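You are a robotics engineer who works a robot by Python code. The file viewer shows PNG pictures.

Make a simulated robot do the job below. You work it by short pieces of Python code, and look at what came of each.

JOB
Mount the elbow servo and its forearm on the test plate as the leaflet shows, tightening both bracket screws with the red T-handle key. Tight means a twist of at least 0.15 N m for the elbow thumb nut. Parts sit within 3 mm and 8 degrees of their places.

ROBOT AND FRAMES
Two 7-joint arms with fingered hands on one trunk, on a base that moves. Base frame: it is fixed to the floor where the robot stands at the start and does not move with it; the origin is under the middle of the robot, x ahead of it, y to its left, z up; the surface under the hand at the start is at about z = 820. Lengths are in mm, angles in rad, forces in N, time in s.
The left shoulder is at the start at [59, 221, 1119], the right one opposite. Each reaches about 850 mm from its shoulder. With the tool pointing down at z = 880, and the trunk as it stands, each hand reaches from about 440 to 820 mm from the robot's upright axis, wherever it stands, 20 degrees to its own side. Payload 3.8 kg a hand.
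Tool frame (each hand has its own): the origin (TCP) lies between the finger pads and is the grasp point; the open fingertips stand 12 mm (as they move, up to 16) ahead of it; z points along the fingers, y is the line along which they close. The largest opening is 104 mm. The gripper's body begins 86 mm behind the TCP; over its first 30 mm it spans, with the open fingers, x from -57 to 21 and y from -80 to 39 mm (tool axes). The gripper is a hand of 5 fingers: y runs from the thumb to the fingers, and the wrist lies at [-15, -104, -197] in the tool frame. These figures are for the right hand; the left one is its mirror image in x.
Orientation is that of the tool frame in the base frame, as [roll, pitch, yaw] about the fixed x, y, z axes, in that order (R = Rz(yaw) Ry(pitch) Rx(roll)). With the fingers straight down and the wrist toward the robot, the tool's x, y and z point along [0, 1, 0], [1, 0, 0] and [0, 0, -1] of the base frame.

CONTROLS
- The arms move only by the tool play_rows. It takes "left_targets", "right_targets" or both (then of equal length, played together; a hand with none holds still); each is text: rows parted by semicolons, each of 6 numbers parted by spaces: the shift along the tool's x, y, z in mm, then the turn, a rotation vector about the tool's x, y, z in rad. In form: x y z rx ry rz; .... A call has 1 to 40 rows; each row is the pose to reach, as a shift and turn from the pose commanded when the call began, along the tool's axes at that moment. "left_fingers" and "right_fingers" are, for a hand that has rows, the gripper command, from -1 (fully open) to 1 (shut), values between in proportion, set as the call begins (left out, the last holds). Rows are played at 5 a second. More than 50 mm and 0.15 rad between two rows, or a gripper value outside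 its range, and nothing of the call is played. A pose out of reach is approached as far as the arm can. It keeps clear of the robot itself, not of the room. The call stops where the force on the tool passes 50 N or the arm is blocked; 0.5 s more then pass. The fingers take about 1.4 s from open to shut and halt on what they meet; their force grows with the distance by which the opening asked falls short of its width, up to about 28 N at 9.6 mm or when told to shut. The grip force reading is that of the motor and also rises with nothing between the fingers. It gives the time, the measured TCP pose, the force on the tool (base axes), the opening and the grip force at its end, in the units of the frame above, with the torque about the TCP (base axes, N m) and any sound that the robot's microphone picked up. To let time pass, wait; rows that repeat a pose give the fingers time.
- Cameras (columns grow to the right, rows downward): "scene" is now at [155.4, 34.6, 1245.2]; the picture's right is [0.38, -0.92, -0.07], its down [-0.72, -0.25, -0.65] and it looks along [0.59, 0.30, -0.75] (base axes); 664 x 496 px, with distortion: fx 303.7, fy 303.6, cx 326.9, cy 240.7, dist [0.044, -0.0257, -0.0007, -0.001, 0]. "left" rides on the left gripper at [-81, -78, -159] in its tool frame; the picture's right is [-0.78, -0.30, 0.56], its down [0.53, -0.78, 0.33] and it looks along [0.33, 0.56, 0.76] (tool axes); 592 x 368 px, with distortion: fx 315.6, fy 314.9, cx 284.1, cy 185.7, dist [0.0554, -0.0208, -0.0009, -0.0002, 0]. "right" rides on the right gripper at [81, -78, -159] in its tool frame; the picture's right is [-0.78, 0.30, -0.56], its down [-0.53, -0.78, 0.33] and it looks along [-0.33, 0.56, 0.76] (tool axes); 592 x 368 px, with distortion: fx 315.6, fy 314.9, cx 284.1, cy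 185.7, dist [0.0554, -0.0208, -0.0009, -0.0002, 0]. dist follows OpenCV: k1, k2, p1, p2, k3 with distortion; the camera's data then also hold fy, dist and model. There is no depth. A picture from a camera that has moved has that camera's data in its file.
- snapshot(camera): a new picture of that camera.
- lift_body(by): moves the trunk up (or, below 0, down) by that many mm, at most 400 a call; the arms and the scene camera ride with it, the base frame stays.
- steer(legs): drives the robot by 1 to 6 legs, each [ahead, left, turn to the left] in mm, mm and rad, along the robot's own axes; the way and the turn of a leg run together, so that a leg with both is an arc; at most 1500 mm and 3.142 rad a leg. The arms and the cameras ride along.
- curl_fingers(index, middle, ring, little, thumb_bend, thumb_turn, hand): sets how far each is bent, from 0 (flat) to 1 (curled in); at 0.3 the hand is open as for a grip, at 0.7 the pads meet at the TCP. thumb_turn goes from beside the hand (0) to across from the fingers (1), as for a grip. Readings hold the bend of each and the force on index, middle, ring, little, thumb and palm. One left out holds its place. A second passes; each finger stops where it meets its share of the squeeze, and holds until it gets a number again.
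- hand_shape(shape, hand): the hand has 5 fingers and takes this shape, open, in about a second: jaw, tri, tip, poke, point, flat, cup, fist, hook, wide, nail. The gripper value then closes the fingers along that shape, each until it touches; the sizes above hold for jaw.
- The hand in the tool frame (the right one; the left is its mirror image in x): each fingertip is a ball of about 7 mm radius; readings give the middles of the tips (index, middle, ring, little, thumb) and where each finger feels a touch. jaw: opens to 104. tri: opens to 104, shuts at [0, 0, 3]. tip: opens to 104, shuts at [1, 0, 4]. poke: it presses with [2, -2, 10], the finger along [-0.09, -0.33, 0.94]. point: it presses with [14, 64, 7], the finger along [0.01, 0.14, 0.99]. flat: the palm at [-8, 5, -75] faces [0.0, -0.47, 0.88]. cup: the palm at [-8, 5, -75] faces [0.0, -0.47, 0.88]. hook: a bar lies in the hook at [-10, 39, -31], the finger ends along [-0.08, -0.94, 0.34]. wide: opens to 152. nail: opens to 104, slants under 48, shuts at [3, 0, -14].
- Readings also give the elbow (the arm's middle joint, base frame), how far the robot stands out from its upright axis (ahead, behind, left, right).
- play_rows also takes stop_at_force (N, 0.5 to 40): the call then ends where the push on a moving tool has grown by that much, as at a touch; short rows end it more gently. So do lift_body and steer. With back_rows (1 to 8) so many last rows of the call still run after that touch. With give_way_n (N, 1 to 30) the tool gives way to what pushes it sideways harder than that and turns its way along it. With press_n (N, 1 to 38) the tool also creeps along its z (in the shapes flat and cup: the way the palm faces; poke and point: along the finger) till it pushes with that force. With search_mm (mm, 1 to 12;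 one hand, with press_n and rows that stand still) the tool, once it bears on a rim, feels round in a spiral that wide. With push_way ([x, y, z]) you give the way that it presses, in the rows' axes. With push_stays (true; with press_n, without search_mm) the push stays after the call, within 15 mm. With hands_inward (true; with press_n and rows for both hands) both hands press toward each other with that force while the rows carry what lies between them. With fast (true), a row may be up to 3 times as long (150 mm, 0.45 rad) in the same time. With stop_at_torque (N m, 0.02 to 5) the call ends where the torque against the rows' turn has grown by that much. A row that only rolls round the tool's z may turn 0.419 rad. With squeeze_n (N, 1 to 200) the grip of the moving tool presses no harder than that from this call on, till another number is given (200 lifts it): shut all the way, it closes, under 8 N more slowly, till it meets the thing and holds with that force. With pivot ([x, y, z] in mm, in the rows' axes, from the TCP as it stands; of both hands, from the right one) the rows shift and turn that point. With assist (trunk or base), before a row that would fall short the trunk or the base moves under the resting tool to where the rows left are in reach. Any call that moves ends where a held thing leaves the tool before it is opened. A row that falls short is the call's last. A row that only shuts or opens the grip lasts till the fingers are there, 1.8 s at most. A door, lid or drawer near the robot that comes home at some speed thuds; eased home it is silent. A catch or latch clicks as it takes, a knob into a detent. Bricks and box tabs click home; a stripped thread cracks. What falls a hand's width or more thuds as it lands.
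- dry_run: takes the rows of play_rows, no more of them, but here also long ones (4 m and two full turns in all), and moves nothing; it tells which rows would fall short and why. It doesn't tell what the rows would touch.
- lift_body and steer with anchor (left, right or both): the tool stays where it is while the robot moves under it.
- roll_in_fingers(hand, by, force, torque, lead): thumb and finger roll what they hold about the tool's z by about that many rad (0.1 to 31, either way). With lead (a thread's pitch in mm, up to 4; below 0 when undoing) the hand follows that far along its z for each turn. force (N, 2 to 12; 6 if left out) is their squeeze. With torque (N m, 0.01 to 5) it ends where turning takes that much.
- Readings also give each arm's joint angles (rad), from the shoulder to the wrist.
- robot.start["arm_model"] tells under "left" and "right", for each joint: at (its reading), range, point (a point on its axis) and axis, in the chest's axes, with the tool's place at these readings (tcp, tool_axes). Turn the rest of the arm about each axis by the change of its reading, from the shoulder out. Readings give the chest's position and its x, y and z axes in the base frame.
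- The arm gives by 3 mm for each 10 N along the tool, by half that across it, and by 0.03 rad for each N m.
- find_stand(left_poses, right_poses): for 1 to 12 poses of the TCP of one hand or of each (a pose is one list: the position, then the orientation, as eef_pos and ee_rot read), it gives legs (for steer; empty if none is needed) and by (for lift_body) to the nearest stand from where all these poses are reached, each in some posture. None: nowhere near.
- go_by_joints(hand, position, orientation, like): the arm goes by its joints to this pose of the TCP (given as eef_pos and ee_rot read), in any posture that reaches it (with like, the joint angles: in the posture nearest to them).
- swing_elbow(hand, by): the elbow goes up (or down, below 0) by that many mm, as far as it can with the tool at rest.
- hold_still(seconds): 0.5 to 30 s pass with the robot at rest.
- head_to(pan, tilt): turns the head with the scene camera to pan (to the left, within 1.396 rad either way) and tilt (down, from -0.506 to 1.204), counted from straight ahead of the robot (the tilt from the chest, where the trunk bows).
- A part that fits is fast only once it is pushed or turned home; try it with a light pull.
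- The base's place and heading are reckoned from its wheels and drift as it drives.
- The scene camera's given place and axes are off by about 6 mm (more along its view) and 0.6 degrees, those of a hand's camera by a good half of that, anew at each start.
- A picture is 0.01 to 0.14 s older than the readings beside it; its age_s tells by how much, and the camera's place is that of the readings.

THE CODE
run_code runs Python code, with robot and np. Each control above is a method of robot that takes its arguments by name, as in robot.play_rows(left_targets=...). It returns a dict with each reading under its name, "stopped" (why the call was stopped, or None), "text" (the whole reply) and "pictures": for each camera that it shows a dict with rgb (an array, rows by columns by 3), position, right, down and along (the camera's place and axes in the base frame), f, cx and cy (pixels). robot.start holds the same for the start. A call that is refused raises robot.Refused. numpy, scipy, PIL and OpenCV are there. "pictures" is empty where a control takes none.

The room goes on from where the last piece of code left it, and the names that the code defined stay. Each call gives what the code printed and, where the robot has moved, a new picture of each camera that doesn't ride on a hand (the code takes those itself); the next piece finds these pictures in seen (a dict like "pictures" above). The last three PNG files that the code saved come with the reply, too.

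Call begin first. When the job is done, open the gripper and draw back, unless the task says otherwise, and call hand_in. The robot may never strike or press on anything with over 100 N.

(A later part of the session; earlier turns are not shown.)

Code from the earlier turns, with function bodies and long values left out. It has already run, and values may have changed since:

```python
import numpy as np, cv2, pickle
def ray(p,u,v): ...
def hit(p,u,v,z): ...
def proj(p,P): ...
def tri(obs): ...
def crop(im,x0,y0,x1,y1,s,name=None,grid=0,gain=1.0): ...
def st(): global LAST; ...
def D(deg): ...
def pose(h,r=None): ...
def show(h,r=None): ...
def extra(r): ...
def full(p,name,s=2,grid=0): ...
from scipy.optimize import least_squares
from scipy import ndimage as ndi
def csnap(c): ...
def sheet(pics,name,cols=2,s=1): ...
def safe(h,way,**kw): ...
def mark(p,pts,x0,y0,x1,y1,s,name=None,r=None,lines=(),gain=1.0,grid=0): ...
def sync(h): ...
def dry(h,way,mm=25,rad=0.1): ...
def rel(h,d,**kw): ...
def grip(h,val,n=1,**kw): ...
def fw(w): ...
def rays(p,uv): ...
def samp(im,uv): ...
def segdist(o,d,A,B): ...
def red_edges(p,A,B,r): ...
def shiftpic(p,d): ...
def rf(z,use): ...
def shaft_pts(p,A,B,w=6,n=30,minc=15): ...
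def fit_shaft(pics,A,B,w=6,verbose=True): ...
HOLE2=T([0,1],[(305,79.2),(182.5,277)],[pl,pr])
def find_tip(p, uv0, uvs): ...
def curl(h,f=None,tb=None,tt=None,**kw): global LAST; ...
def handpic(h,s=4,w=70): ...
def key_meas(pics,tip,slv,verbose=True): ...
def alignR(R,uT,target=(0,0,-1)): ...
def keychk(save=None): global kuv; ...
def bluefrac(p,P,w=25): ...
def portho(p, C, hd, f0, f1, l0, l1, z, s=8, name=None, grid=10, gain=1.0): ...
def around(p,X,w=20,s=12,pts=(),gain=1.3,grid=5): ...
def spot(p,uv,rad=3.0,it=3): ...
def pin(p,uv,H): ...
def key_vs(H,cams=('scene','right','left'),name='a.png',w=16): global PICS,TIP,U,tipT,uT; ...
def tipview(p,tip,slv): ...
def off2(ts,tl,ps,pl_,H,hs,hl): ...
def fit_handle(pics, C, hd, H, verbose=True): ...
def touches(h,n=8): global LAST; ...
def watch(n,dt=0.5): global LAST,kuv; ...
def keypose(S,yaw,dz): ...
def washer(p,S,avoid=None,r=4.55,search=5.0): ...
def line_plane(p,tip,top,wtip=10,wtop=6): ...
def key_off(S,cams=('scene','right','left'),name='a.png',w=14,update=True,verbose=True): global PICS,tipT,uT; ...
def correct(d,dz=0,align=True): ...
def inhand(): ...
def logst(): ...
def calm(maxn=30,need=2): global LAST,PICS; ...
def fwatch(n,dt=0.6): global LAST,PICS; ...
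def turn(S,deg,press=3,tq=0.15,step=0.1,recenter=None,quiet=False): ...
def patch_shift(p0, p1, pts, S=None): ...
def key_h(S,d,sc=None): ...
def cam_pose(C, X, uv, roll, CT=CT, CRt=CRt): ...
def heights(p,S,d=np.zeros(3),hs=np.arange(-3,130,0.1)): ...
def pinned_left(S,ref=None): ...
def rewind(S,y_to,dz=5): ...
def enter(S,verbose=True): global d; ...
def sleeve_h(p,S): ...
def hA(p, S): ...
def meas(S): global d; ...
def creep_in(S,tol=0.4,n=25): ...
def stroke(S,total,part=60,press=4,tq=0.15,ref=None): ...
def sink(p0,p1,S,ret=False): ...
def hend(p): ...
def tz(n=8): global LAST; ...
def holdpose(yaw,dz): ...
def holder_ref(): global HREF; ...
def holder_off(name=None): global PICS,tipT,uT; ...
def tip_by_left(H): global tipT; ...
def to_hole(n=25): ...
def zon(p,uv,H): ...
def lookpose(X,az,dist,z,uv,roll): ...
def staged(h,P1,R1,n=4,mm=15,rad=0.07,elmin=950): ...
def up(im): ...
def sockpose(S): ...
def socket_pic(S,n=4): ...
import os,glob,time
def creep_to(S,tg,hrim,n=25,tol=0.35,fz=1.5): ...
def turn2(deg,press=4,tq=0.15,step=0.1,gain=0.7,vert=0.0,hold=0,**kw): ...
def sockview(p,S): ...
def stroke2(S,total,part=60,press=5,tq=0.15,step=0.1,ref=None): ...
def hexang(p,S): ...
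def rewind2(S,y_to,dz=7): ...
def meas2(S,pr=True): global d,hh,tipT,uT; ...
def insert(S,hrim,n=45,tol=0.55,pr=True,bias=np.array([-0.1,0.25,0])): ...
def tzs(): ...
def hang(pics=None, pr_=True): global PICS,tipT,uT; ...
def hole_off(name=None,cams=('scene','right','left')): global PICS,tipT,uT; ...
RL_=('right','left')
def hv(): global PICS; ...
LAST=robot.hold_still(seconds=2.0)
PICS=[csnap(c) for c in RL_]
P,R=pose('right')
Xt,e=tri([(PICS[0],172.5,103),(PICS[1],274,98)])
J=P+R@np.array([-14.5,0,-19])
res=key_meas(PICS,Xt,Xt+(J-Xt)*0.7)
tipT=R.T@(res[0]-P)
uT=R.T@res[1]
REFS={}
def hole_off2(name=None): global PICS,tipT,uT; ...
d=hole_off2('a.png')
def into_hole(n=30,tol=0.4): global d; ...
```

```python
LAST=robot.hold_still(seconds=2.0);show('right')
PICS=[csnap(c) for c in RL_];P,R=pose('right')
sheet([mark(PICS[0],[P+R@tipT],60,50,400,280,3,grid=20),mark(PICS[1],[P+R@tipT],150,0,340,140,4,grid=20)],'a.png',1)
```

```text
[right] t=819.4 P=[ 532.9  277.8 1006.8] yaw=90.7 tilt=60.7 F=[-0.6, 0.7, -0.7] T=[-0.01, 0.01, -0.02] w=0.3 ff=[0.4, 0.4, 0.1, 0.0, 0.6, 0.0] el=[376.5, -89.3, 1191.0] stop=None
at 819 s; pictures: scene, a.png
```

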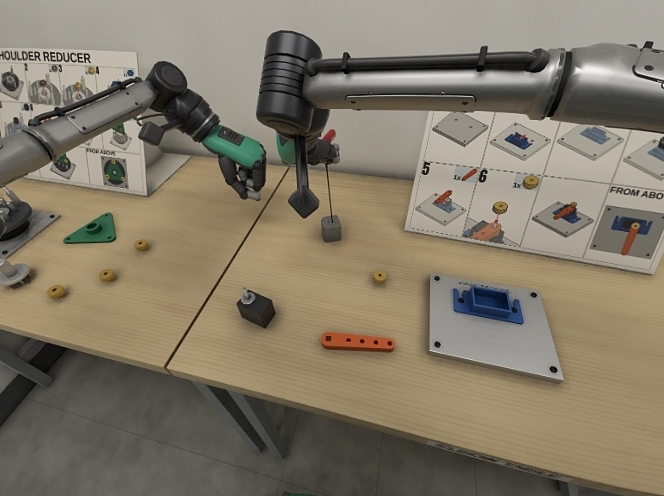

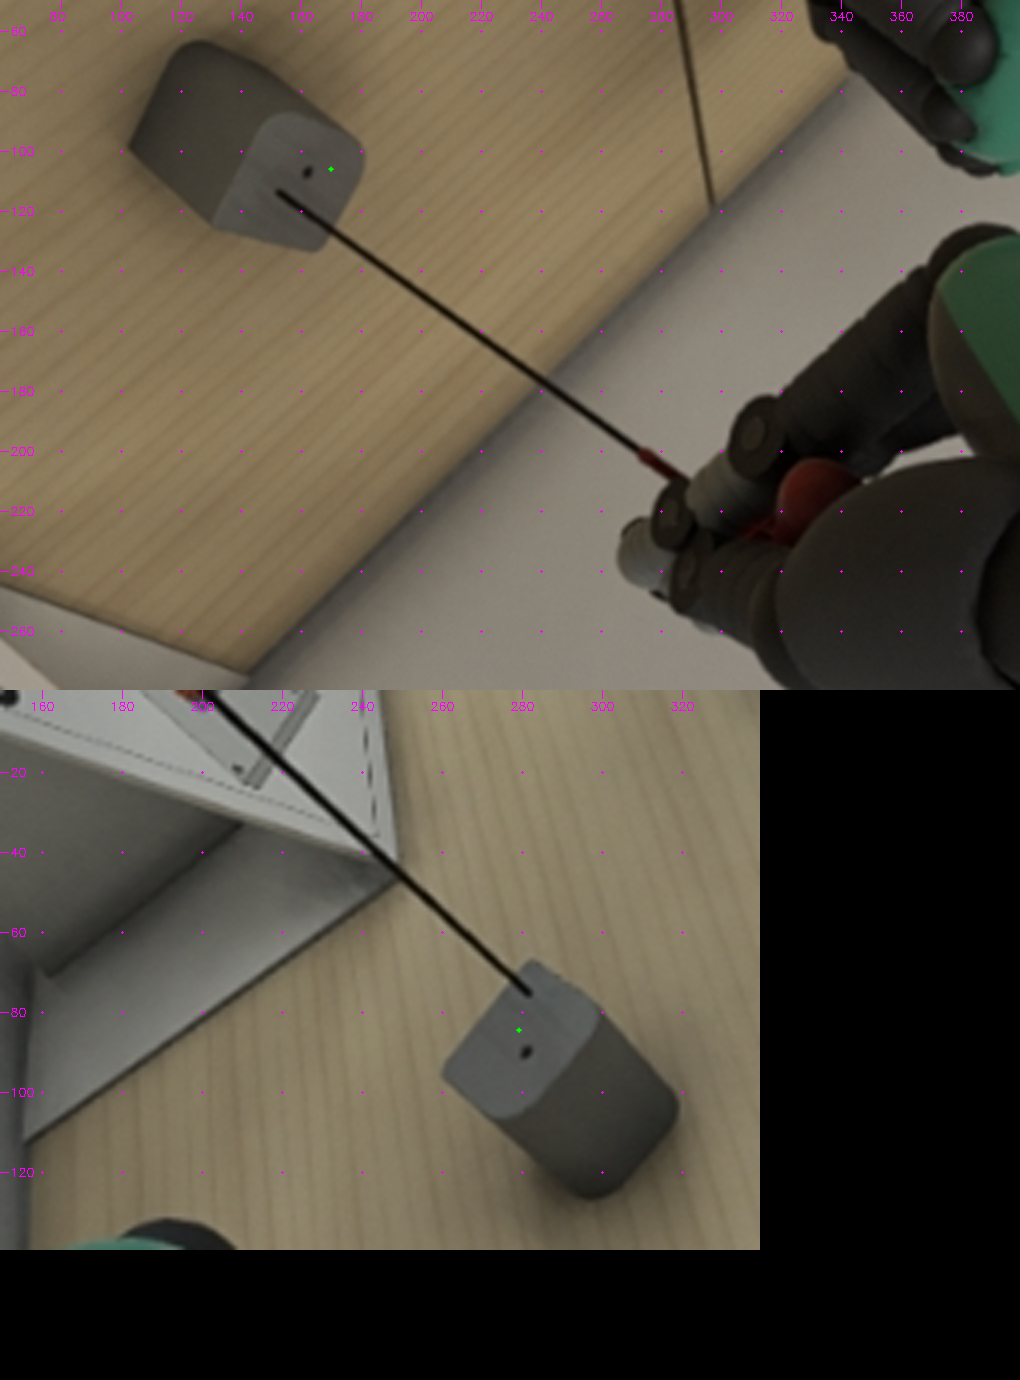

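```python
Xt,e=tri([(PICS[0],152,113),(PICS[1],282,75.5)]);J=P+R@np.array([-14.5,0,-19])
res=key_meas(PICS,Xt,Xt+(J-Xt)*0.7);tipT=R.T@(res[0]-P);uT=R.T@res[1]
sync('right');d=res[0]-HOLE2;print(d)
correct(np.zeros(3),6,align=False)
correct(np.r_[d[:2],0],0);st();d=hole_off(cams=RL_)
d=hole_off2('a.png')
print(into_hole())
```

```text
tip [525.232 276.462 862.867] [0.46, 0.46] dir [-0.008 -0.083 -0.996] [array([152.1, 113.4]), array([282. ,  75.9])]
[ -1.278 -13.507   1.979]
821.8 tip-hole [-1.69  1.33 11.5 ] dir [ 0.002 -0.005] 872.39 ] [0.03, 0.03]  [0.3, 0.5, 0.1, 0.0, 0.5, 0.1]
821.8 off [-1.79  1.12] dz 11.5 dir [ 0.001 -0.006] [0.3, 0.5] tipT [110.3  63.5  58.3]
823.9 off [-0.44  0.63] dz 6.6 dir [ 0.    -0.005] [0.4, 0.4] tipT [110.6  63.7  57.6]
825.1 off [-0.29  0.46] dz 4.1 dir [ 0.001 -0.004] [0.4, 0.5] tipT [110.3  63.1  58.6]
826.0 off [0.32 0.37] dz 4.0 dir [ 0.    -0.002] [0.4, 0.6] tipT [110.3  64.7  57.4]
826.9 off [-0.11  0.41] dz 3.2 dir [0.001 0.002] [0.3, 0.6] tipT [110.1  63.3  58.8]
827.9 off [-1.22  1.74] dz 1.9 dir [-0.001  0.007] [0.3, 0.6] tipT [110.3  63.7  58.2]
829.1 off [-0.24  2.22] dz 2.1 dir [-0.     0.011] [0.2, 0.5] tipT [109.7  65.4  57.7]
830.0 off [-0.45  1.46] dz 3.6 dir [-0.002  0.014] [0.3, 0.6] tipT [109.   66.1  58.4]
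830.9 off [0.35 0.84] dz 2.0 dir [-0.     0.014] [0.3, 0.6] tipT [109.5  66.5  57.2]
831.7 off [0.4  0.87] dz 2.1 dir [-0.001  0.014] [0.2, 0.6] tipT [109.6  66.5  57.2]
832.6 off [ 0.25 -0.27] dz 3.6 dir [-0.002  0.014] [0.3, 0.6] tipT [109.2  65.2  58.7]
833.8 off [ 0.36 -1.24] dz 1.0 dir [-0.002  0.015] [0.2, 0.6] tipT [110.   65.3  57.4]
834.6 off [ 0.45 -0.95] dz 1.5 dir [0.003 0.009] [0.1, 0.6] tipT [109.7  65.1  58. ]
835.5 off [-1.18  1.33] dz 0.8 dir [-0.006  0.027] [0.1, 0.6] tipT [109.6  67.5  56.4]
836.3 off [-1.23  1.36] dz 0.8 dir [-0.006  0.027] [0.1, 0.6] tipT [109.6  67.4  56.5]
837.5 off [-0.21  1.03] dz 1.5 dir [-0.006  0.027] [0.1, 0.6] tipT [109.   69.   56.1]
838.5 off [-0.77  0.78] dz 1.0 dir [-0.006  0.028] [0.2, 0.6] tipT [108.7  68.5  57. ]
839.5 off [-0.02  0.07] dz 1.1 dir [-0.006  0.026] [0.1, 0.6] tipT [109.5  67.3  56.7]
Traceback (most recent call last):
  File "code154", line 7, in <module>
    print(into_hole())
          ~~~~~~~~~^^
  File "code152", line 10, in into_hole
    st();d=hole_off2('a.png')
           ~~~~~~~~~^^^^^^^^^
  File "code151", line 17, in hole_off2
    p=csnap(c);p0=REFS[c];L=line_plane(p,tip,top);N,pts,t,e=L
                                                  ^^^^^^^^^
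TypeError: cannot unpack non-iterable NoneType object
at 841 s; pictures: scene, a.png
```

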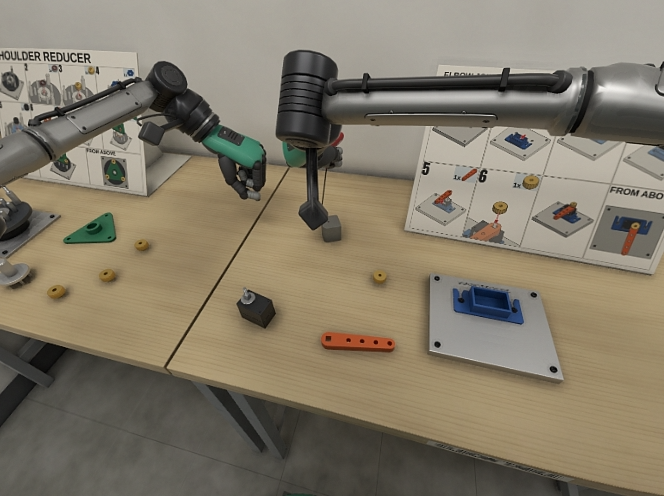

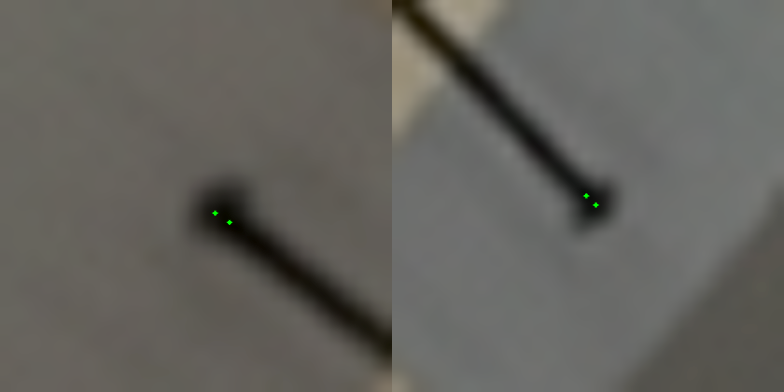

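```python
show('right');print(LAST['right_joint angles'])
PICS=[csnap(c) for c in RL_];P,R=pose('right')
sheet([mark(PICS[0],[P+R@tipT],60,50,400,280,3,grid=20),mark(PICS[1],[P+R@tipT],150,0,340,140,4,grid=20)],'a.png',1)
```

```text
[right] t=840.7 P=[536.2 273.4 999.7] yaw=90.4 tilt=60.2 F=[-0.2, 0.0, -0.5] T=[0.04, 0.04, 0.01] w=0.3 ff=[1.8, 1.6, 0.1, 0.0, 0.0, 0.0] el=[387.0, -106.1, 1180.4] stop=None
[1.892, 0.056, -1.717, 1.491, 0.862, -1.162, -0.178]
at 841 s; pictures: a.png
```

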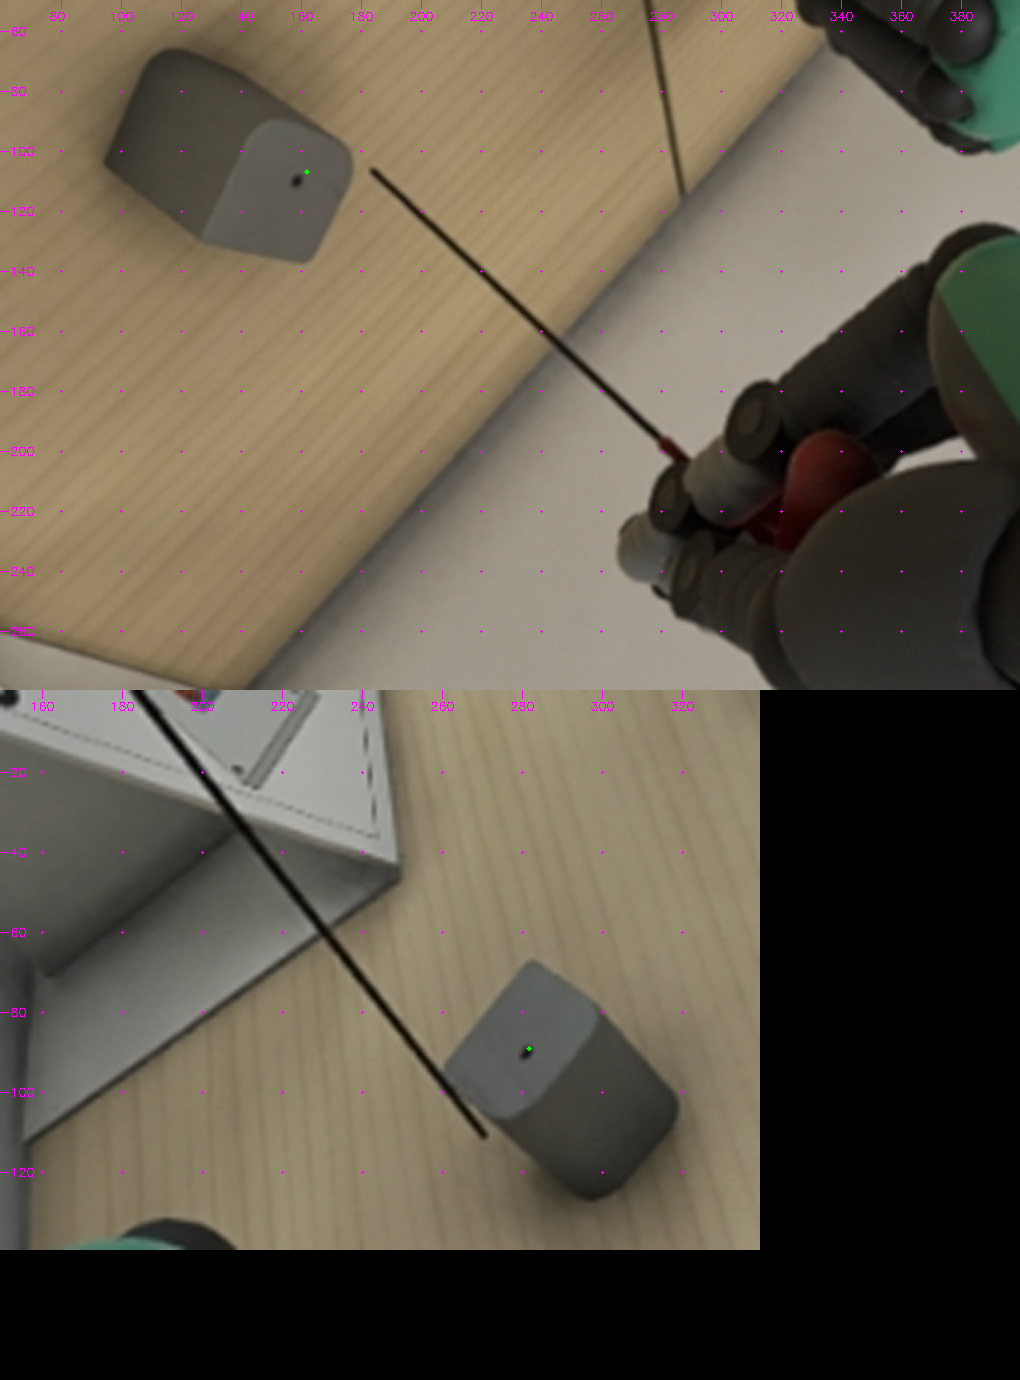

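```python
def refind(pics,J,u0,rng=0.45,L=160):
    u0=u0/np.linalg.norm(u0);e1=np.cross(u0,[1,0,0]);e1/=np.linalg.norm(e1);e2=np.cross(u0,e1);Ns=[];Os=[];tips=[]
    for p in pics:
        lg=np.log(p['rgb'][...,1].astype(float)+8);H,W=lg.shape;v=J-p['position'];side=np.cross(v,u0);side/=np.linalg.norm(side);best=None
        for a in np.arange(-rng,rng,0.006):
            for k in np.arange(-9,9.1,0.8):
                X=J+side*k+(u0+side*a)/np.hypot(1,a)*np.linspace(58,148,30)[:,None];uv=proj(p,X);m=(uv[:,0]>5)&(uv[:,0]<W-5)&(uv[:,1]>5)&(uv[:,1]<H-5)
                if m.sum()<10: continue
                uv=uv[m];t=uv[-1]-uv[0];t/=np.linalg.norm(t);n=np.array([-t[1],t[0]])
                s=np.mean(np.clip(np.minimum(samp(lg,uv+3*n),samp(lg,uv-3*n))-samp(lg,uv),-0.1,1.0))
                if best is None or s>best[0]: best=(s,X[0],X[-1])
        N=np.cross(best[1]-p['position'],best[2]-p['position']);Ns.append(N/np.linalg.norm(N));Os.append(p['position'])
    Ns=np.array(Ns);u=np.linalg.svd(Ns)[2][-1];u*=np.sign(u@u0)
    J2=np.linalg.lstsq(np.vstack([Ns,u]),np.r_[(Ns*np.array(Os)).sum(1),u@J],rcond=None)[0]
    return J2,u
def rekey(cams=RL_,JT=None):
    global tipT,uT,PICS
    P,R=pose('right');PICS=[csnap(c) for c in cams];J,u=refind(PICS,P+R@(tipT-160*uT if JT is None else JT),R@uT)
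    res=key_meas(PICS,J+u*160,J+u*48);tipT=R.T@(res[0]-P);uT=R.T@res[1];print('junction',(tipT-160*uT).round(1),uT.round(3));return res[0]
sync('right');rel('right',[0,0,14],mm=4,hold=1,quiet=True)
LAST=robot.hold_still(seconds=3.0);show('right');print(LAST['right_fingertips'],LAST.get('right_touch'))
X=rekey();print(X-HOLE2)
LAST=robot.hold_still(seconds=5.0);show('right');print(LAST['right_fingertips'],LAST.get('right_touch'))
X=rekey();print(X-HOLE2)
```

```text
[right] t=845.1 P=[ 537.5  272.8 1013.5] yaw=90.4 tilt=60.2 F=[-0.5, 1.0, -0.2] T=[-0.03, 0.01, 0.01] w=0.3 ff=[0.8, 0.4, 0.1, 0.0, 1.0, 0.1] el=[385.6, -110.2, 1190.0] stop=None
[[9.0, 2.1, 4.0], [-9.2, -1.2, 1.6], [-24.8, -3.8, -66.1], [-37.4, -5.7, -71.7], [0.3, 2.6, 0.4]] [[6.2, 6.1, -37.1], [-8.8, 11.2, -13.0], None, None, [2.3, -5.0, -33.6]]
tip [535.505 292.276 871.8  ] [0.32, 0.32] dir [ 0.062  0.04  -0.997] [array([165. , 113.6]), array([265.7,  88.1])]
junction [-11.8   5.5 -21.5] [0.735 0.411 0.54 ]
[ 8.996  2.306 10.912]
[right] t=850.1 P=[ 537.5  272.8 1013.5] yaw=90.4 tilt=60.2 F=[0.0, 0.0, -0.5] T=[-0.02, -0.04, 0.0] w=0.3 ff=[0.5, 0.2, 0.0, 0.1, 0.6, 0.1] el=[385.6, -110.2, 1190.0] stop=None
[[10.5, 0.8, 3.1], [-9.2, -1.2, 1.6], [-24.8, -3.8, -66.1], [-37.4, -5.7, -71.7], [0.3, 2.6, 0.4]] [[6.5, 6.5, -37.1], None, None, None, [3.4, -4.5, -32.1]]
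tip [539.375 274.491 872.702] [0.38, 0.38] dir [ 0.089 -0.074 -0.993] [array([148. , 129.9]), array([263.3,  73. ])]
junction [-12.    5.8 -22. ] [0.754 0.304 0.582]
[ 12.866 -15.479  11.815]
at 850 s; pictures: scene
```

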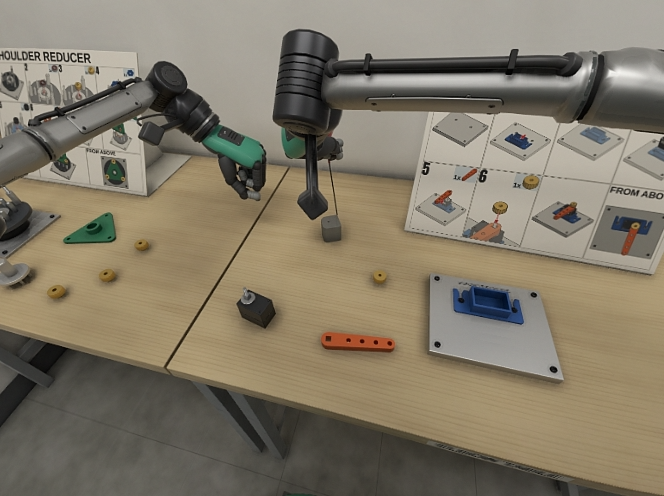

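```python
LAST=robot.curl_fingers(hand='right',little=1.0);show('right');extra(LAST);print(LAST['right_fingertips'],LAST['right_bend'],LAST.get('right_shape'))
for k in range(3):
    X=rekey();print(X-HOLE2)
    LAST=robot.hold_still(seconds=3.0);print(LAST['right_finger forces'],LAST['right_fingertips'],LAST.get('right_touch'))
X=rekey();print(X-HOLE2)
sheet([mark(PICS[0],[X],60,50,400,280,3,grid=20),mark(PICS[1],[X],150,0,340,140,4,grid=20)],'a.png',1)
```

```text
[right] t=851.0 P=[ 537.5  272.8 1013.5] yaw=90.4 tilt=60.2 F=[0.6, 0.2, -0.2] T=[0.0, 0.01, 0.01] w=0.3 ff=[0.5, 0.2, 0.1, 0.0, 0.6, 0.1] el=[385.6, -110.2, 1190.0] stop=None
   > left_mean force: [0.0, -0.07, -0.36]
   > right_mean force: [0.06, -0.15, -0.28]
   > right_touch: [[6.1, 5.6, -36.6], -, -, -, [2.9, -3.9, -31.6]]
[[10.5, 0.8, 3.1], [-9.2, -1.2, 1.6], [-24.8, -3.8, -66.1], [-35.3, -9.6, -66.3], [0.3, 2.6, 0.4]] [0.7, 0.72, 1.0, 1.0, 0.7, 1.0] fingers
tip [539.308 274.472 872.654] [0.4, 0.4] dir [ 0.087 -0.074 -0.993] [array([147.9, 129.9]), array([263.4,  73. ])]
junction [-12.    5.8 -21.9] [0.755 0.304 0.581]
[ 12.799 -15.498  11.767]
[0.5, 0.1, 0.0, 0.0, 0.6, 0.0] [[10.5, 0.8, 3.1], [-9.2, -1.2, 1.6], [-24.8, -3.8, -66.1], [-35.3, -9.6, -66.3], [0.3, 2.6, 0.4]] [[6.6, 6.6, -36.3], None, None, None, [3.2, -3.5, -32.0]]
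tip [539.297 274.561 872.878] [0.38, 0.38] dir [ 0.087 -0.074 -0.993] [array([148.2, 129.9]), array([263.3,  73. ])]
junction [-12.2   5.8 -22. ] [0.755 0.304 0.581]
[ 12.788 -15.409  11.991]
[0.4, 0.2, 0.1, 0.0, 0.5, 0.1] [[10.5, 0.8, 3.1], [-9.2, -1.2, 1.6], [-24.8, -3.8, -66.1], [-35.3, -9.6, -66.3], [0.3, 2.6, 0.4]] [[6.2, 5.8, -37.0], None, None, None, [2.8, -4.2, -32.5]]
tip [539.562 275.025 872.779] [0.27, 0.27] dir [ 0.089 -0.071 -0.994] [array([148.7, 129.7]), array([263. ,  73.5])]
junction [-12.1   5.8 -22. ] [0.753 0.307 0.582]
[ 13.053 -14.944  11.891]
[0.4, 0.2, 0.0, 0.0, 0.4, 0.0] [[10.2, 1.3, 4.2], [-9.2, -1.2, 1.6], [-24.8, -3.8, -66.1], [-35.3, -9.6, -66.3], [0.3, 2.6, 0.4]] [[6.3, 5.6, -38.0], None, None, None, [2.3, -4.1, -31.7]]
tip [540.116 275.944 872.462] [0.27, 0.27] dir [ 0.093 -0.065 -0.994] [array([149.6, 129.3]), array([262.6,  74.7])]
junction [-11.8   5.9 -21.9] [0.749 0.312 0.584]
[ 13.606 -14.025  11.575]
at 860 s; pictures: scene, a.png
```

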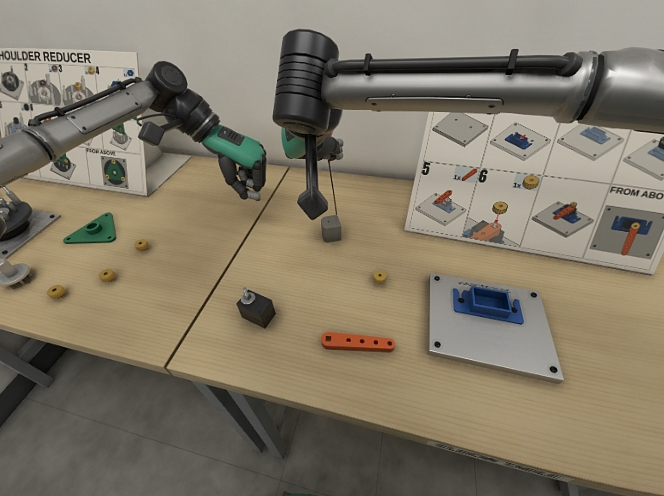

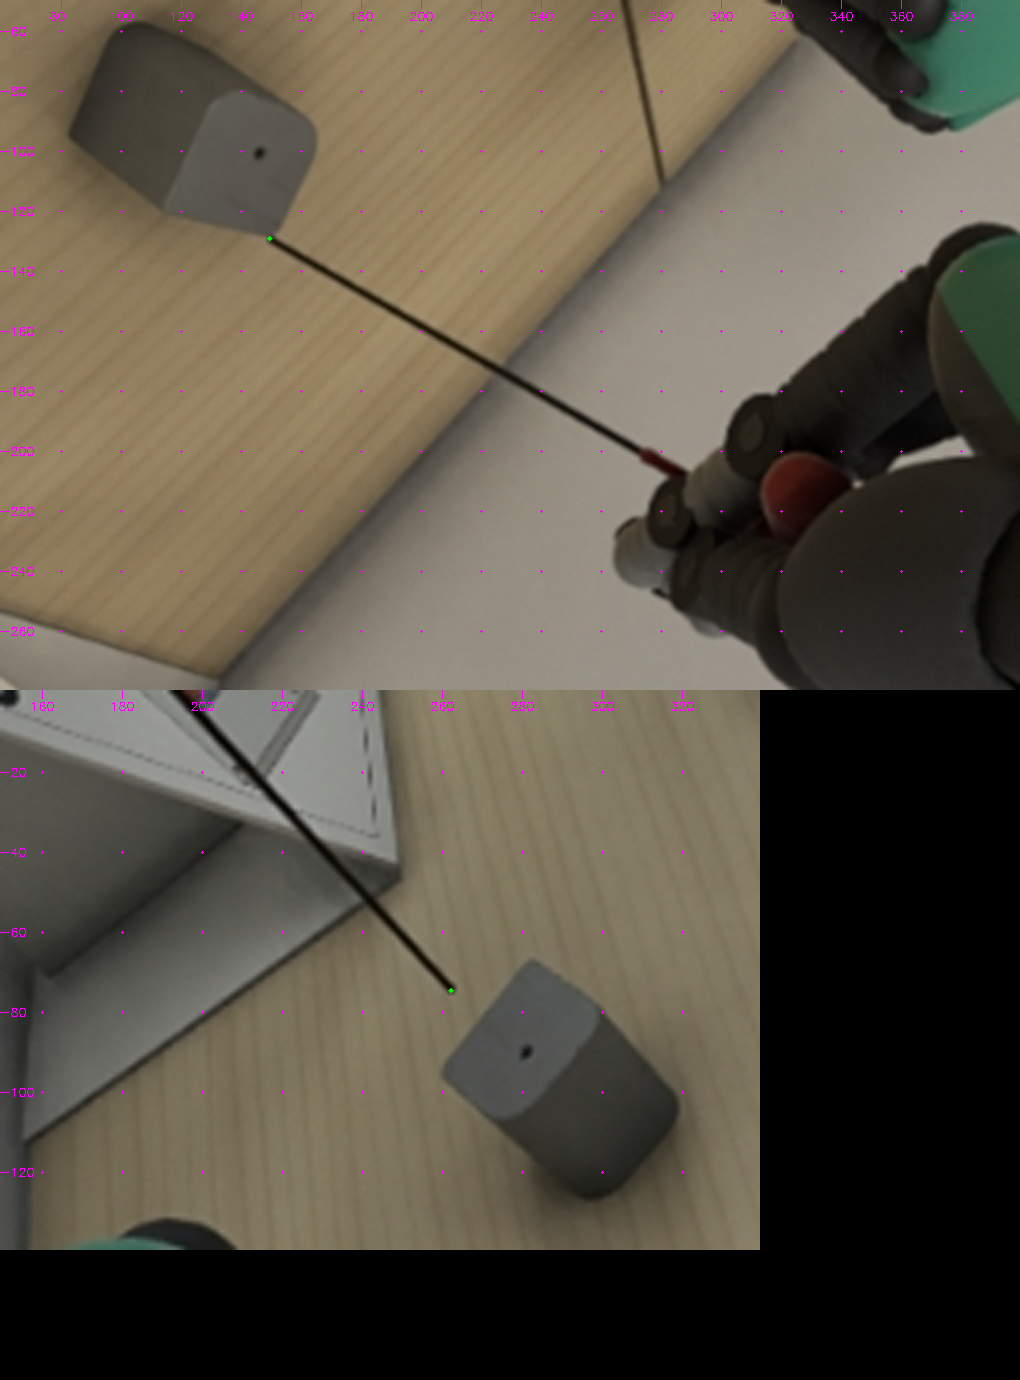

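```python
def hoff():
    try: return hole_off2('a.png')
    except TypeError:
        X=rekey();return hole_off2('a.png') if np.linalg.norm((X-HOLE2)[:2])<5 else X-HOLE2
def into_hole(n=30,tol=0.45):
    global d
    for k in range(n):
        e=np.r_[d[:2],0];ne=np.linalg.norm(e)
        if ne>4:
            if d[2]<6: correct(e*0,8-d[2],align=False)
            else: correct(e*0.85,0,align=True)
        elif d[2]<-3.5: return ne<1.0
        elif d[2]<0.8 and ne>1.0: correct(e*0,2.5-d[2],align=False)
        elif d[2]>4: correct(e*0.6,-(d[2]-2.5)*0.7,align=False)
        elif ne>tol and d[2]>0.8: correct(e*0.5,-0.3*(d[2]>2),align=False)
        else: correct(e*0,-1.6,align=False)
        st();d=hoff()
sync('right');d=X-HOLE2
print(into_hole(25))
```

```text
862.0 off [0.06 1.11] dz 11.8 dir [-0.002  0.009] [0.3, 0.3] tipT [109.2  57.1  69.4]
863.3 off [-0.66  0.68] dz 4.0 dir [-0.002  0.009] [0.3, 0.2] tipT [108.9  57.1  69.8]
864.3 off [ 0.18 -0.01] dz 3.7 dir [-0.002  0.009] [0.3, 0.2] tipT [109.3  58.5  68.6]
865.5 off [-0.03 -0.15] dz 3.5 dir [-0.001  0.009] [0.2, 0.3] tipT [108.6  59.1  69.2]
866.4 off [-0.26  0.88] dz 2.0 dir [-0.002  0.01 ] [0.4, 0.3] tipT [108.   59.2  69.9]
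867.6 off [ 0.15 -0.17] dz 0.3 dir [-0.002  0.009] [0.3, 0.3] tipT [108.8  58.   69.4]
868.5 off [ 0.45 -0.06] dz -1.5 dir [-0.001  0.008] [0.3, 0.2] tipT [109.   57.3  69.6]
869.5 off [0.89 0.05] dz -2.8 dir [0.001 0.007] [0.3, 0.2] tipT [108.4  57.6  70.2]
871.0 off [0.81 0.14] dz -5.1 dir [0.007 0.008] [0.0, 0.1] tipT [107.8  57.5  71. ]
True
at 871 s; pictures: scene, a.png
```

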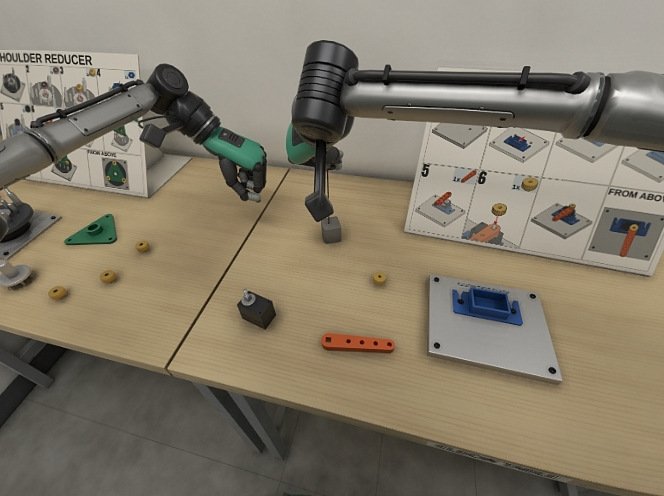

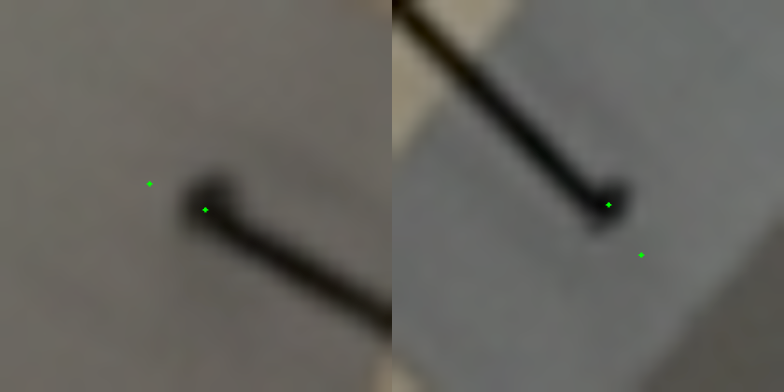

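```python
def slv_px(p):
    im=p['rgb'].astype(float);red=(im[...,0]-im[...,1])/(im[...,0]+im[...,1]+1);m=red[185:225,255:295]>0.25;ys,xs=np.where(m)
    k=np.argsort(xs+ys*0.6)[:6];return (xs[k].mean()+255).round(1),(ys[k].mean()+185).round(1)
print(slv_px(PICS[0]))
outs=[crop(PICS[0],240,170,360,260,4)]
for k in range(2):
    correct(np.r_[d[:2]*0.5,0],-4,align=False);st();d=hoff();print(slv_px(PICS[0]));outs.append(crop(PICS[0],240,170,360,260,4))
sheet(outs,'b.png',3)
```

```text
(np.float64(276.8), np.float64(201.7))
872.2 off [0.74 0.2 ] dz -7.6 dir [ 0.036 -0.009] [0.1, 0.0] tipT [108.8  58.7  69. ]
(np.float64(282.7), np.float64(198.5))
873.6 off [0.72 0.19] dz -11.3 dir [0.016 0.011] [0.0, 0.0] tipT [107.3  58.7  71. ]
(np.float64(285.3), np.float64(206.2))
at 874 s; pictures: scene, a.png, b.png
```

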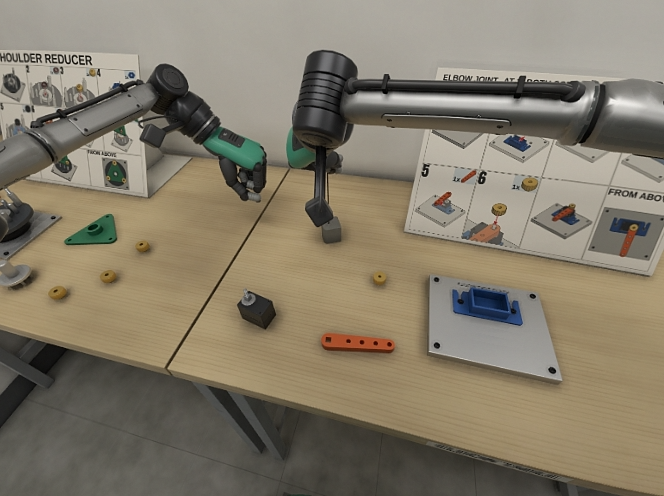

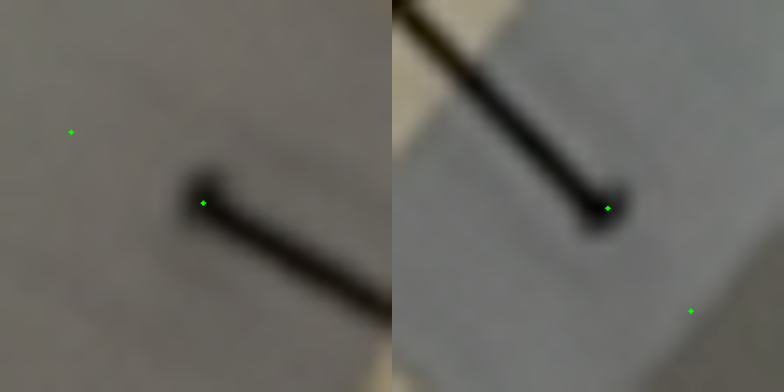

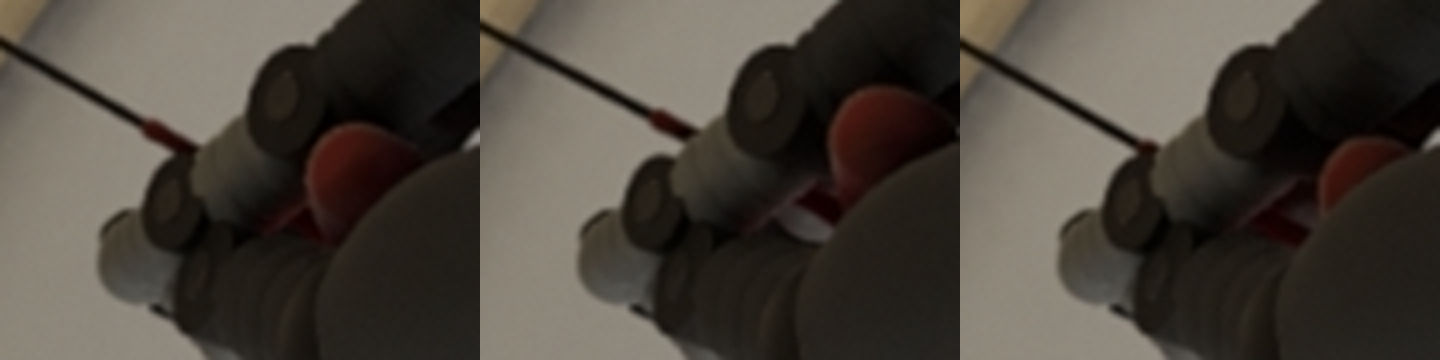

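```python
def hstate():
    global tipT,d
    d=hole_off2('a.png');P,R=pose('right');u=R@uT;B=HOLE2+np.r_[d[:2],0]
    o,v=ray(PICS[0],*slv_px(PICS[0]));s=np.linalg.lstsq(np.c_[-u,-v],o-B,rcond=None)[0][0]
    tipT=R.T@(B+u*(116-s)-P);print('    sleeve above top',round(s,1),'=> tip depth',round(116-s,1),'junction',(tipT-160*uT).round(1));return 116-s
hstate()
rel('right',[0,0,4],quiet=True,hold=1);st();hstate()
for k in range(6):
    rel('right',[-3,-0.5,0],quiet=True,hold=1);st();dep=hstate()
    if dep>3 or d[0]<0.2: break
```

```text
873.6 off [0.72 0.21] dz -11.3 dir [0.015 0.012] [0.0, 0.0] tipT [107.2  58.7  71. ]
    sleeve above top 117.2 => tip depth -1.2 junction [-19.8   4.  -31.9]
874.7 off [0.72 0.2 ] dz 4.4 dir [ 0.037 -0.006] [0.0, 0.0] tipT [99.2 54.5 62.2]
    sleeve above top 117.0 => tip depth -1.0 junction [-15.2   7.7 -33.8]
875.7 off [0.73 0.16] dz 1.4 dir [ 0.06  -0.006] [0.0, 0.0] tipT [99.3 56.2 67.1]
    sleeve above top 117.0 => tip depth -1.0 junction [-14.9   8.6 -33.7]
877.0 off [0.73 0.16] dz 1.1 dir [ 0.082 -0.001] [0.0, 0.0] tipT [97.2 56.8 70.1]
    sleeve above top 116.1 => tip depth -0.1 junction [-14.1   8.9 -32.9]
878.0 off [0.81 0.15] dz -0.8 dir [0.099 0.006] [0.0, 0.0] tipT [96.3 56.8 72.9]
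    sleeve above top 117.0 => tip depth -1.0 junction [-14.8   7.2 -33.7]
879.0 off [-0.52  0.22] dz 1.7 dir [0.103 0.012] [0.2, 0.1] tipT [94.2 56.3 72.8]
    sleeve above top 114.4 => tip depth 1.6 junction [-12.7   7.4 -30.7]
at 879 s; pictures: scene, a.png
```

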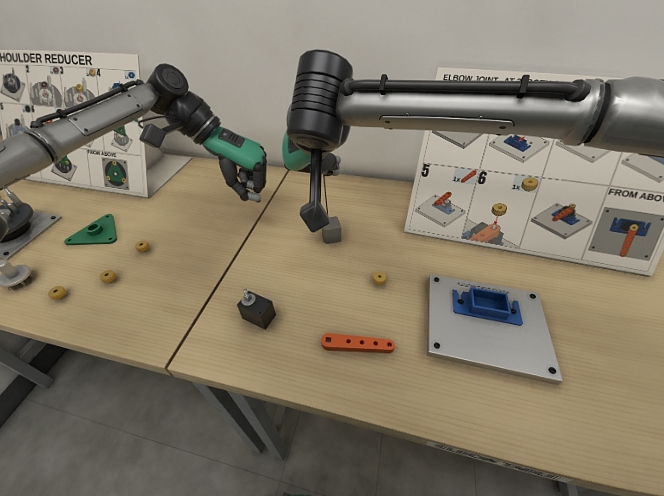

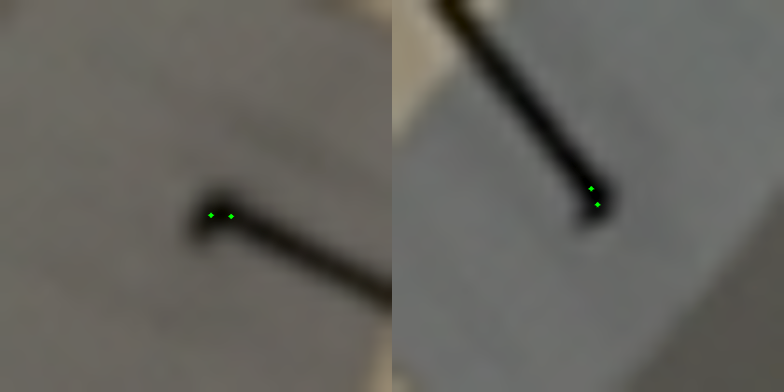

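```python
for k in range(12):
    u=pose('right')[1]@uT
    rel('right',[np.clip(u[0]*150*0.6,-5,5),np.clip(u[1]*150*0.6,-5,5),-2.0 if abs(u[0])>0.04 else -4],quiet=True,hold=1);st();dep=hstate()
    J=tipT-160*uT
    if dep>26 or J[2]<-35 or np.linalg.norm(d[:2])>1.2: break
```

```text
880.0 off [-0.14  0.69] dz -4.3 dir [0.075 0.01 ] [0.4, 0.1] tipT [98.9 56.4 72.5]
    sleeve above top 112.1 => tip depth 3.9 junction [-13.7   6.3 -30.2]
881.1 off [0.27 0.23] dz -5.4 dir [0.043 0.003] [0.4, 0.2] tipT [101.4  57.   68.2]
    sleeve above top 108.5 => tip depth 7.5 junction [-13.1   8.5 -29.2]
882.2 off [0.39 0.24] dz -10.1 dir [ 0.018 -0.001] [0.3, 0.2] tipT [105.8  56.8  66.2]
    sleeve above top 106.6 => tip depth 9.4 junction [-13.3   7.8 -29.9]
883.4 off [0.44 0.2 ] dz -12.9 dir [0.007 0.002] [0.2, 0.3] tipT [106.1  58.3  63.9]
    sleeve above top 102.1 => tip depth 13.9 junction [-12.7   9.3 -29.7]
884.4 off [0.43 0.23] dz -18.8 dir [0.005 0.001] [0.1, 0.3] tipT [107.1  57.3  64.8]
    sleeve above top 99.0 => tip depth 17.0 junction [-14.    7.6 -30.3]
885.4 off [0.36 0.39] dz -19.5 dir [0.003 0.   ] [0.2, 0.4] tipT [106.4  56.2  63.2]
    sleeve above top 95.5 => tip depth 20.5 junction [-12.9   7.5 -30.1]
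886.7 off [0.54 0.34] dz -24.4 dir [-0.    -0.004] [0.3, 0.4] tipT [107.1  56.2  63.9]
    sleeve above top 91.2 => tip depth 24.8 junction [-13.1   7.9 -29.3]
887.6 off [0.44 0.44] dz -27.8 dir [-0.002 -0.007] [0.2, 0.4] tipT [107.4  56.8  64. ]
    sleeve above top 88.2 => tip depth 27.8 junction [-13.4   8.8 -29.3]
at 888 s; pictures: scene, a.png
```

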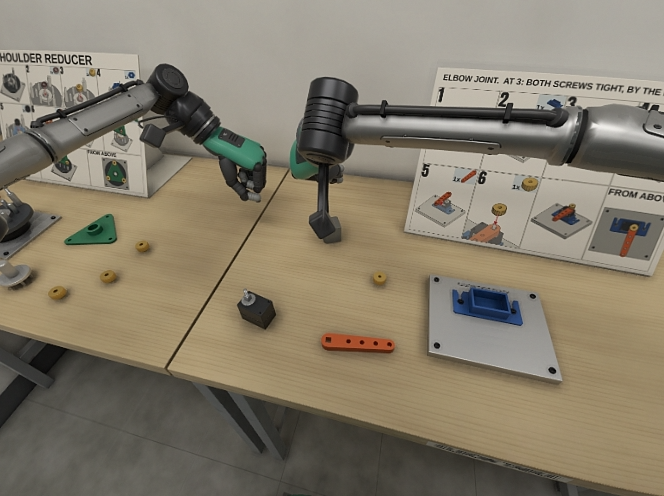

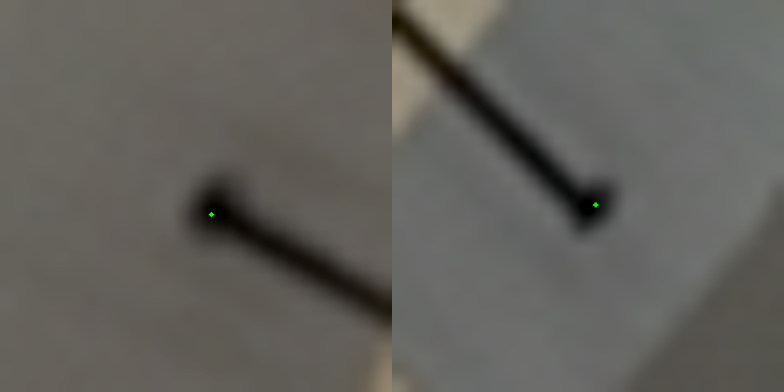

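```python
rel('right',[0,0,-3],quiet=True,hold=1);st();dep=hstate()
P,R=pose('right');J=P+R@(tipT-160*uT);print('J',J)
sync('left');r=safe('left',[((470,480,990),D(-62))],mm=15)
PICS=[csnap(c) for c in('scene','right','left')]
sheet([around(PICS[1],J,70,5),around(PICS[2],J,70,5)],'a.png',2);full(PICS[2],'b.png')
```

```text
889.1 off [0.12 0.79] dz -32.1 dir [-0.001 -0.012] [0.1, 0.0] tipT [107.6  56.7  63.8]
    sleeve above top 85.5 => tip depth 30.5 junction [-14.5   9.  -30.6]
J [526.774 292.312 990.337]
[left] t=891.0 P=[470.3 479.  989.9] yaw=-62.2 tilt=0.2 F=[-0.3, 1.0, 0.2] T=[0.01, 0.03, -0.02] w=0.1 ff=[0.0, 0.0, 0.0, 0.0, 0.1, 0.1] el=[125.8, 488.0, 1127.8] stop=None
   > left joints allow a turn about the tool's z of: [0.524, -3.84]
at 891 s; pictures: scene, a.png, b.png
```

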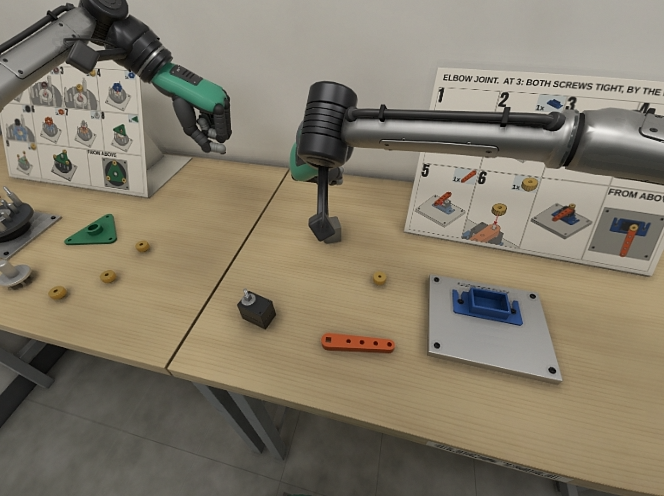

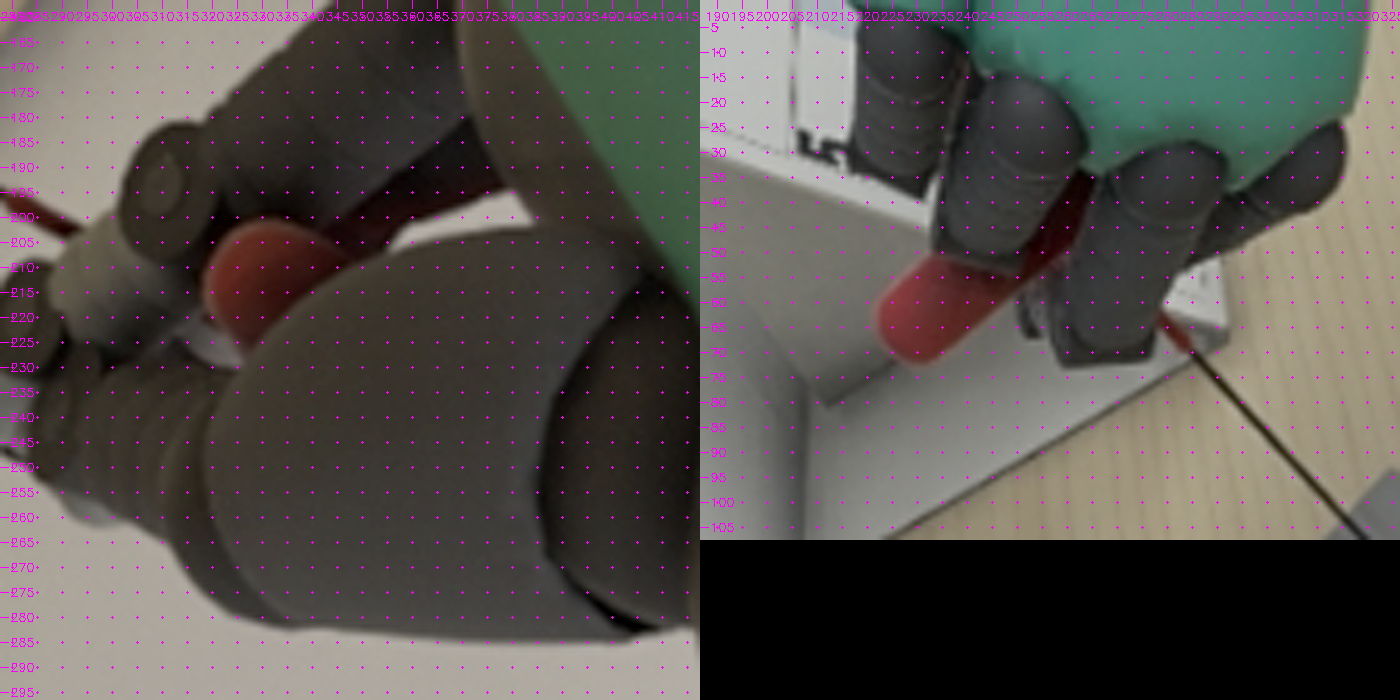

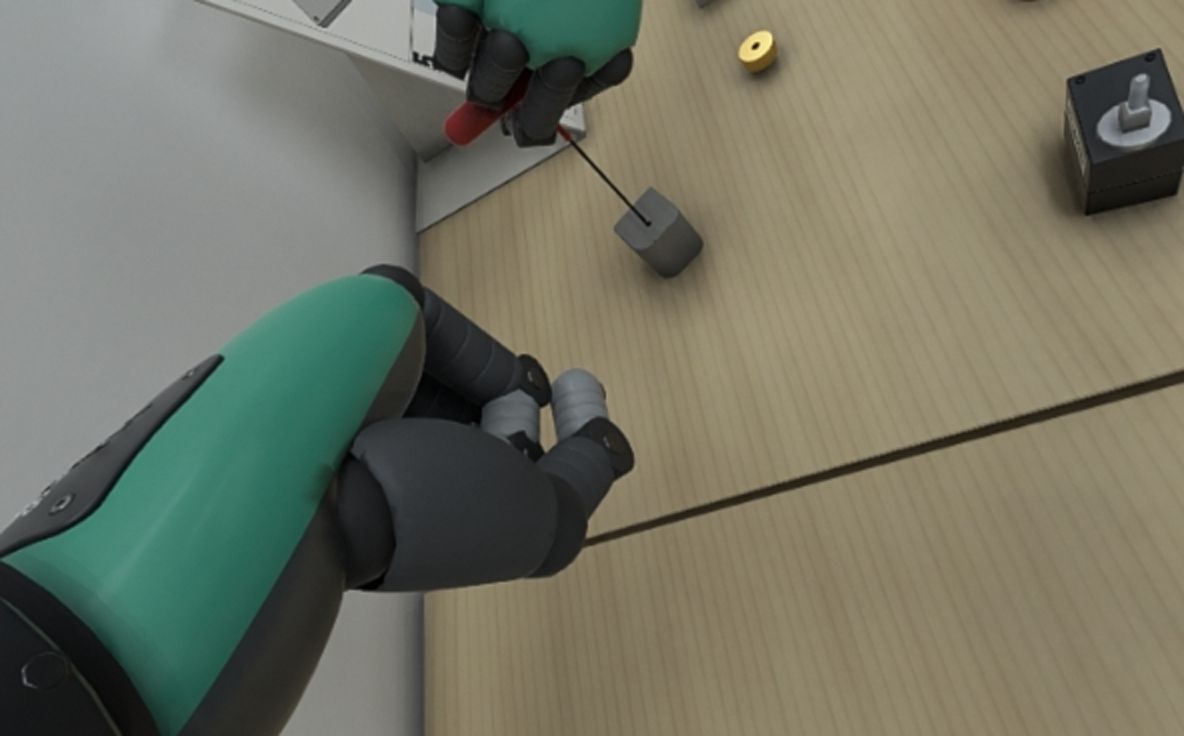

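```python
Ef=hit(PICS[2],228,64,J[2]);En=hit(PICS[1],331,213,J[2]);print(Ef,En,R.T@(Ef-P),R.T@(En-P))
LAST=robot.curl_fingers(hand='right',thumb_bend=0.6,middle=0.64);show('right');print(LAST['right_fingertips'])
LAST=robot.curl_fingers(hand='right',thumb_bend=0.42,middle=0.45);show('right');print(LAST['right_fingertips'])
PICS=[csnap(c) for c in('scene','right','left')]
sheet([crop(PICS[1],140,70,420,330,3),crop(PICS[2],190,0,380,160,4)],'a.png',2)
```

```text
[560.12  307.08  990.337] [473.375 261.724 990.337] [-38.551  21.767  -6.376] [ 25.842 -18.028 -68.438]
[right] t=891.9 P=[542.9 275.1 964.3] yaw=92.3 tilt=54.3 F=[-0.2, -0.6, -0.2] T=[0.01, -0.01, 0.03] w=0.3 ff=[0.1, 0.0, 0.1, 0.0, 0.0, 0.0] el=[392.0, -116.0, 1159.5] stop=None
[[8.3, -4.1, 2.4], [-10.5, -1.9, -1.7], [-24.8, -3.8, -66.1], [-35.3, -9.6, -66.3], [-0.6, -3.1, -2.4]]
[right] t=893.2 P=[542.9 275.1 964.3] yaw=92.3 tilt=54.3 F=[-0.5, 0.1, -0.5] T=[0.01, -0.04, 0.02] w=23.7 ff=[0.3, 0.1, 0.1, 0.0, 0.0, 0.2] el=[392.0, -116.0, 1159.5] stop=None
[[6.0, -7.5, -0.6], [-10.4, 31.3, 3.8], [-24.8, -3.8, -66.1], [-35.3, -9.6, -66.3], [-7.0, -44.4, 2.4]]
at 893 s; pictures: scene, a.png
```

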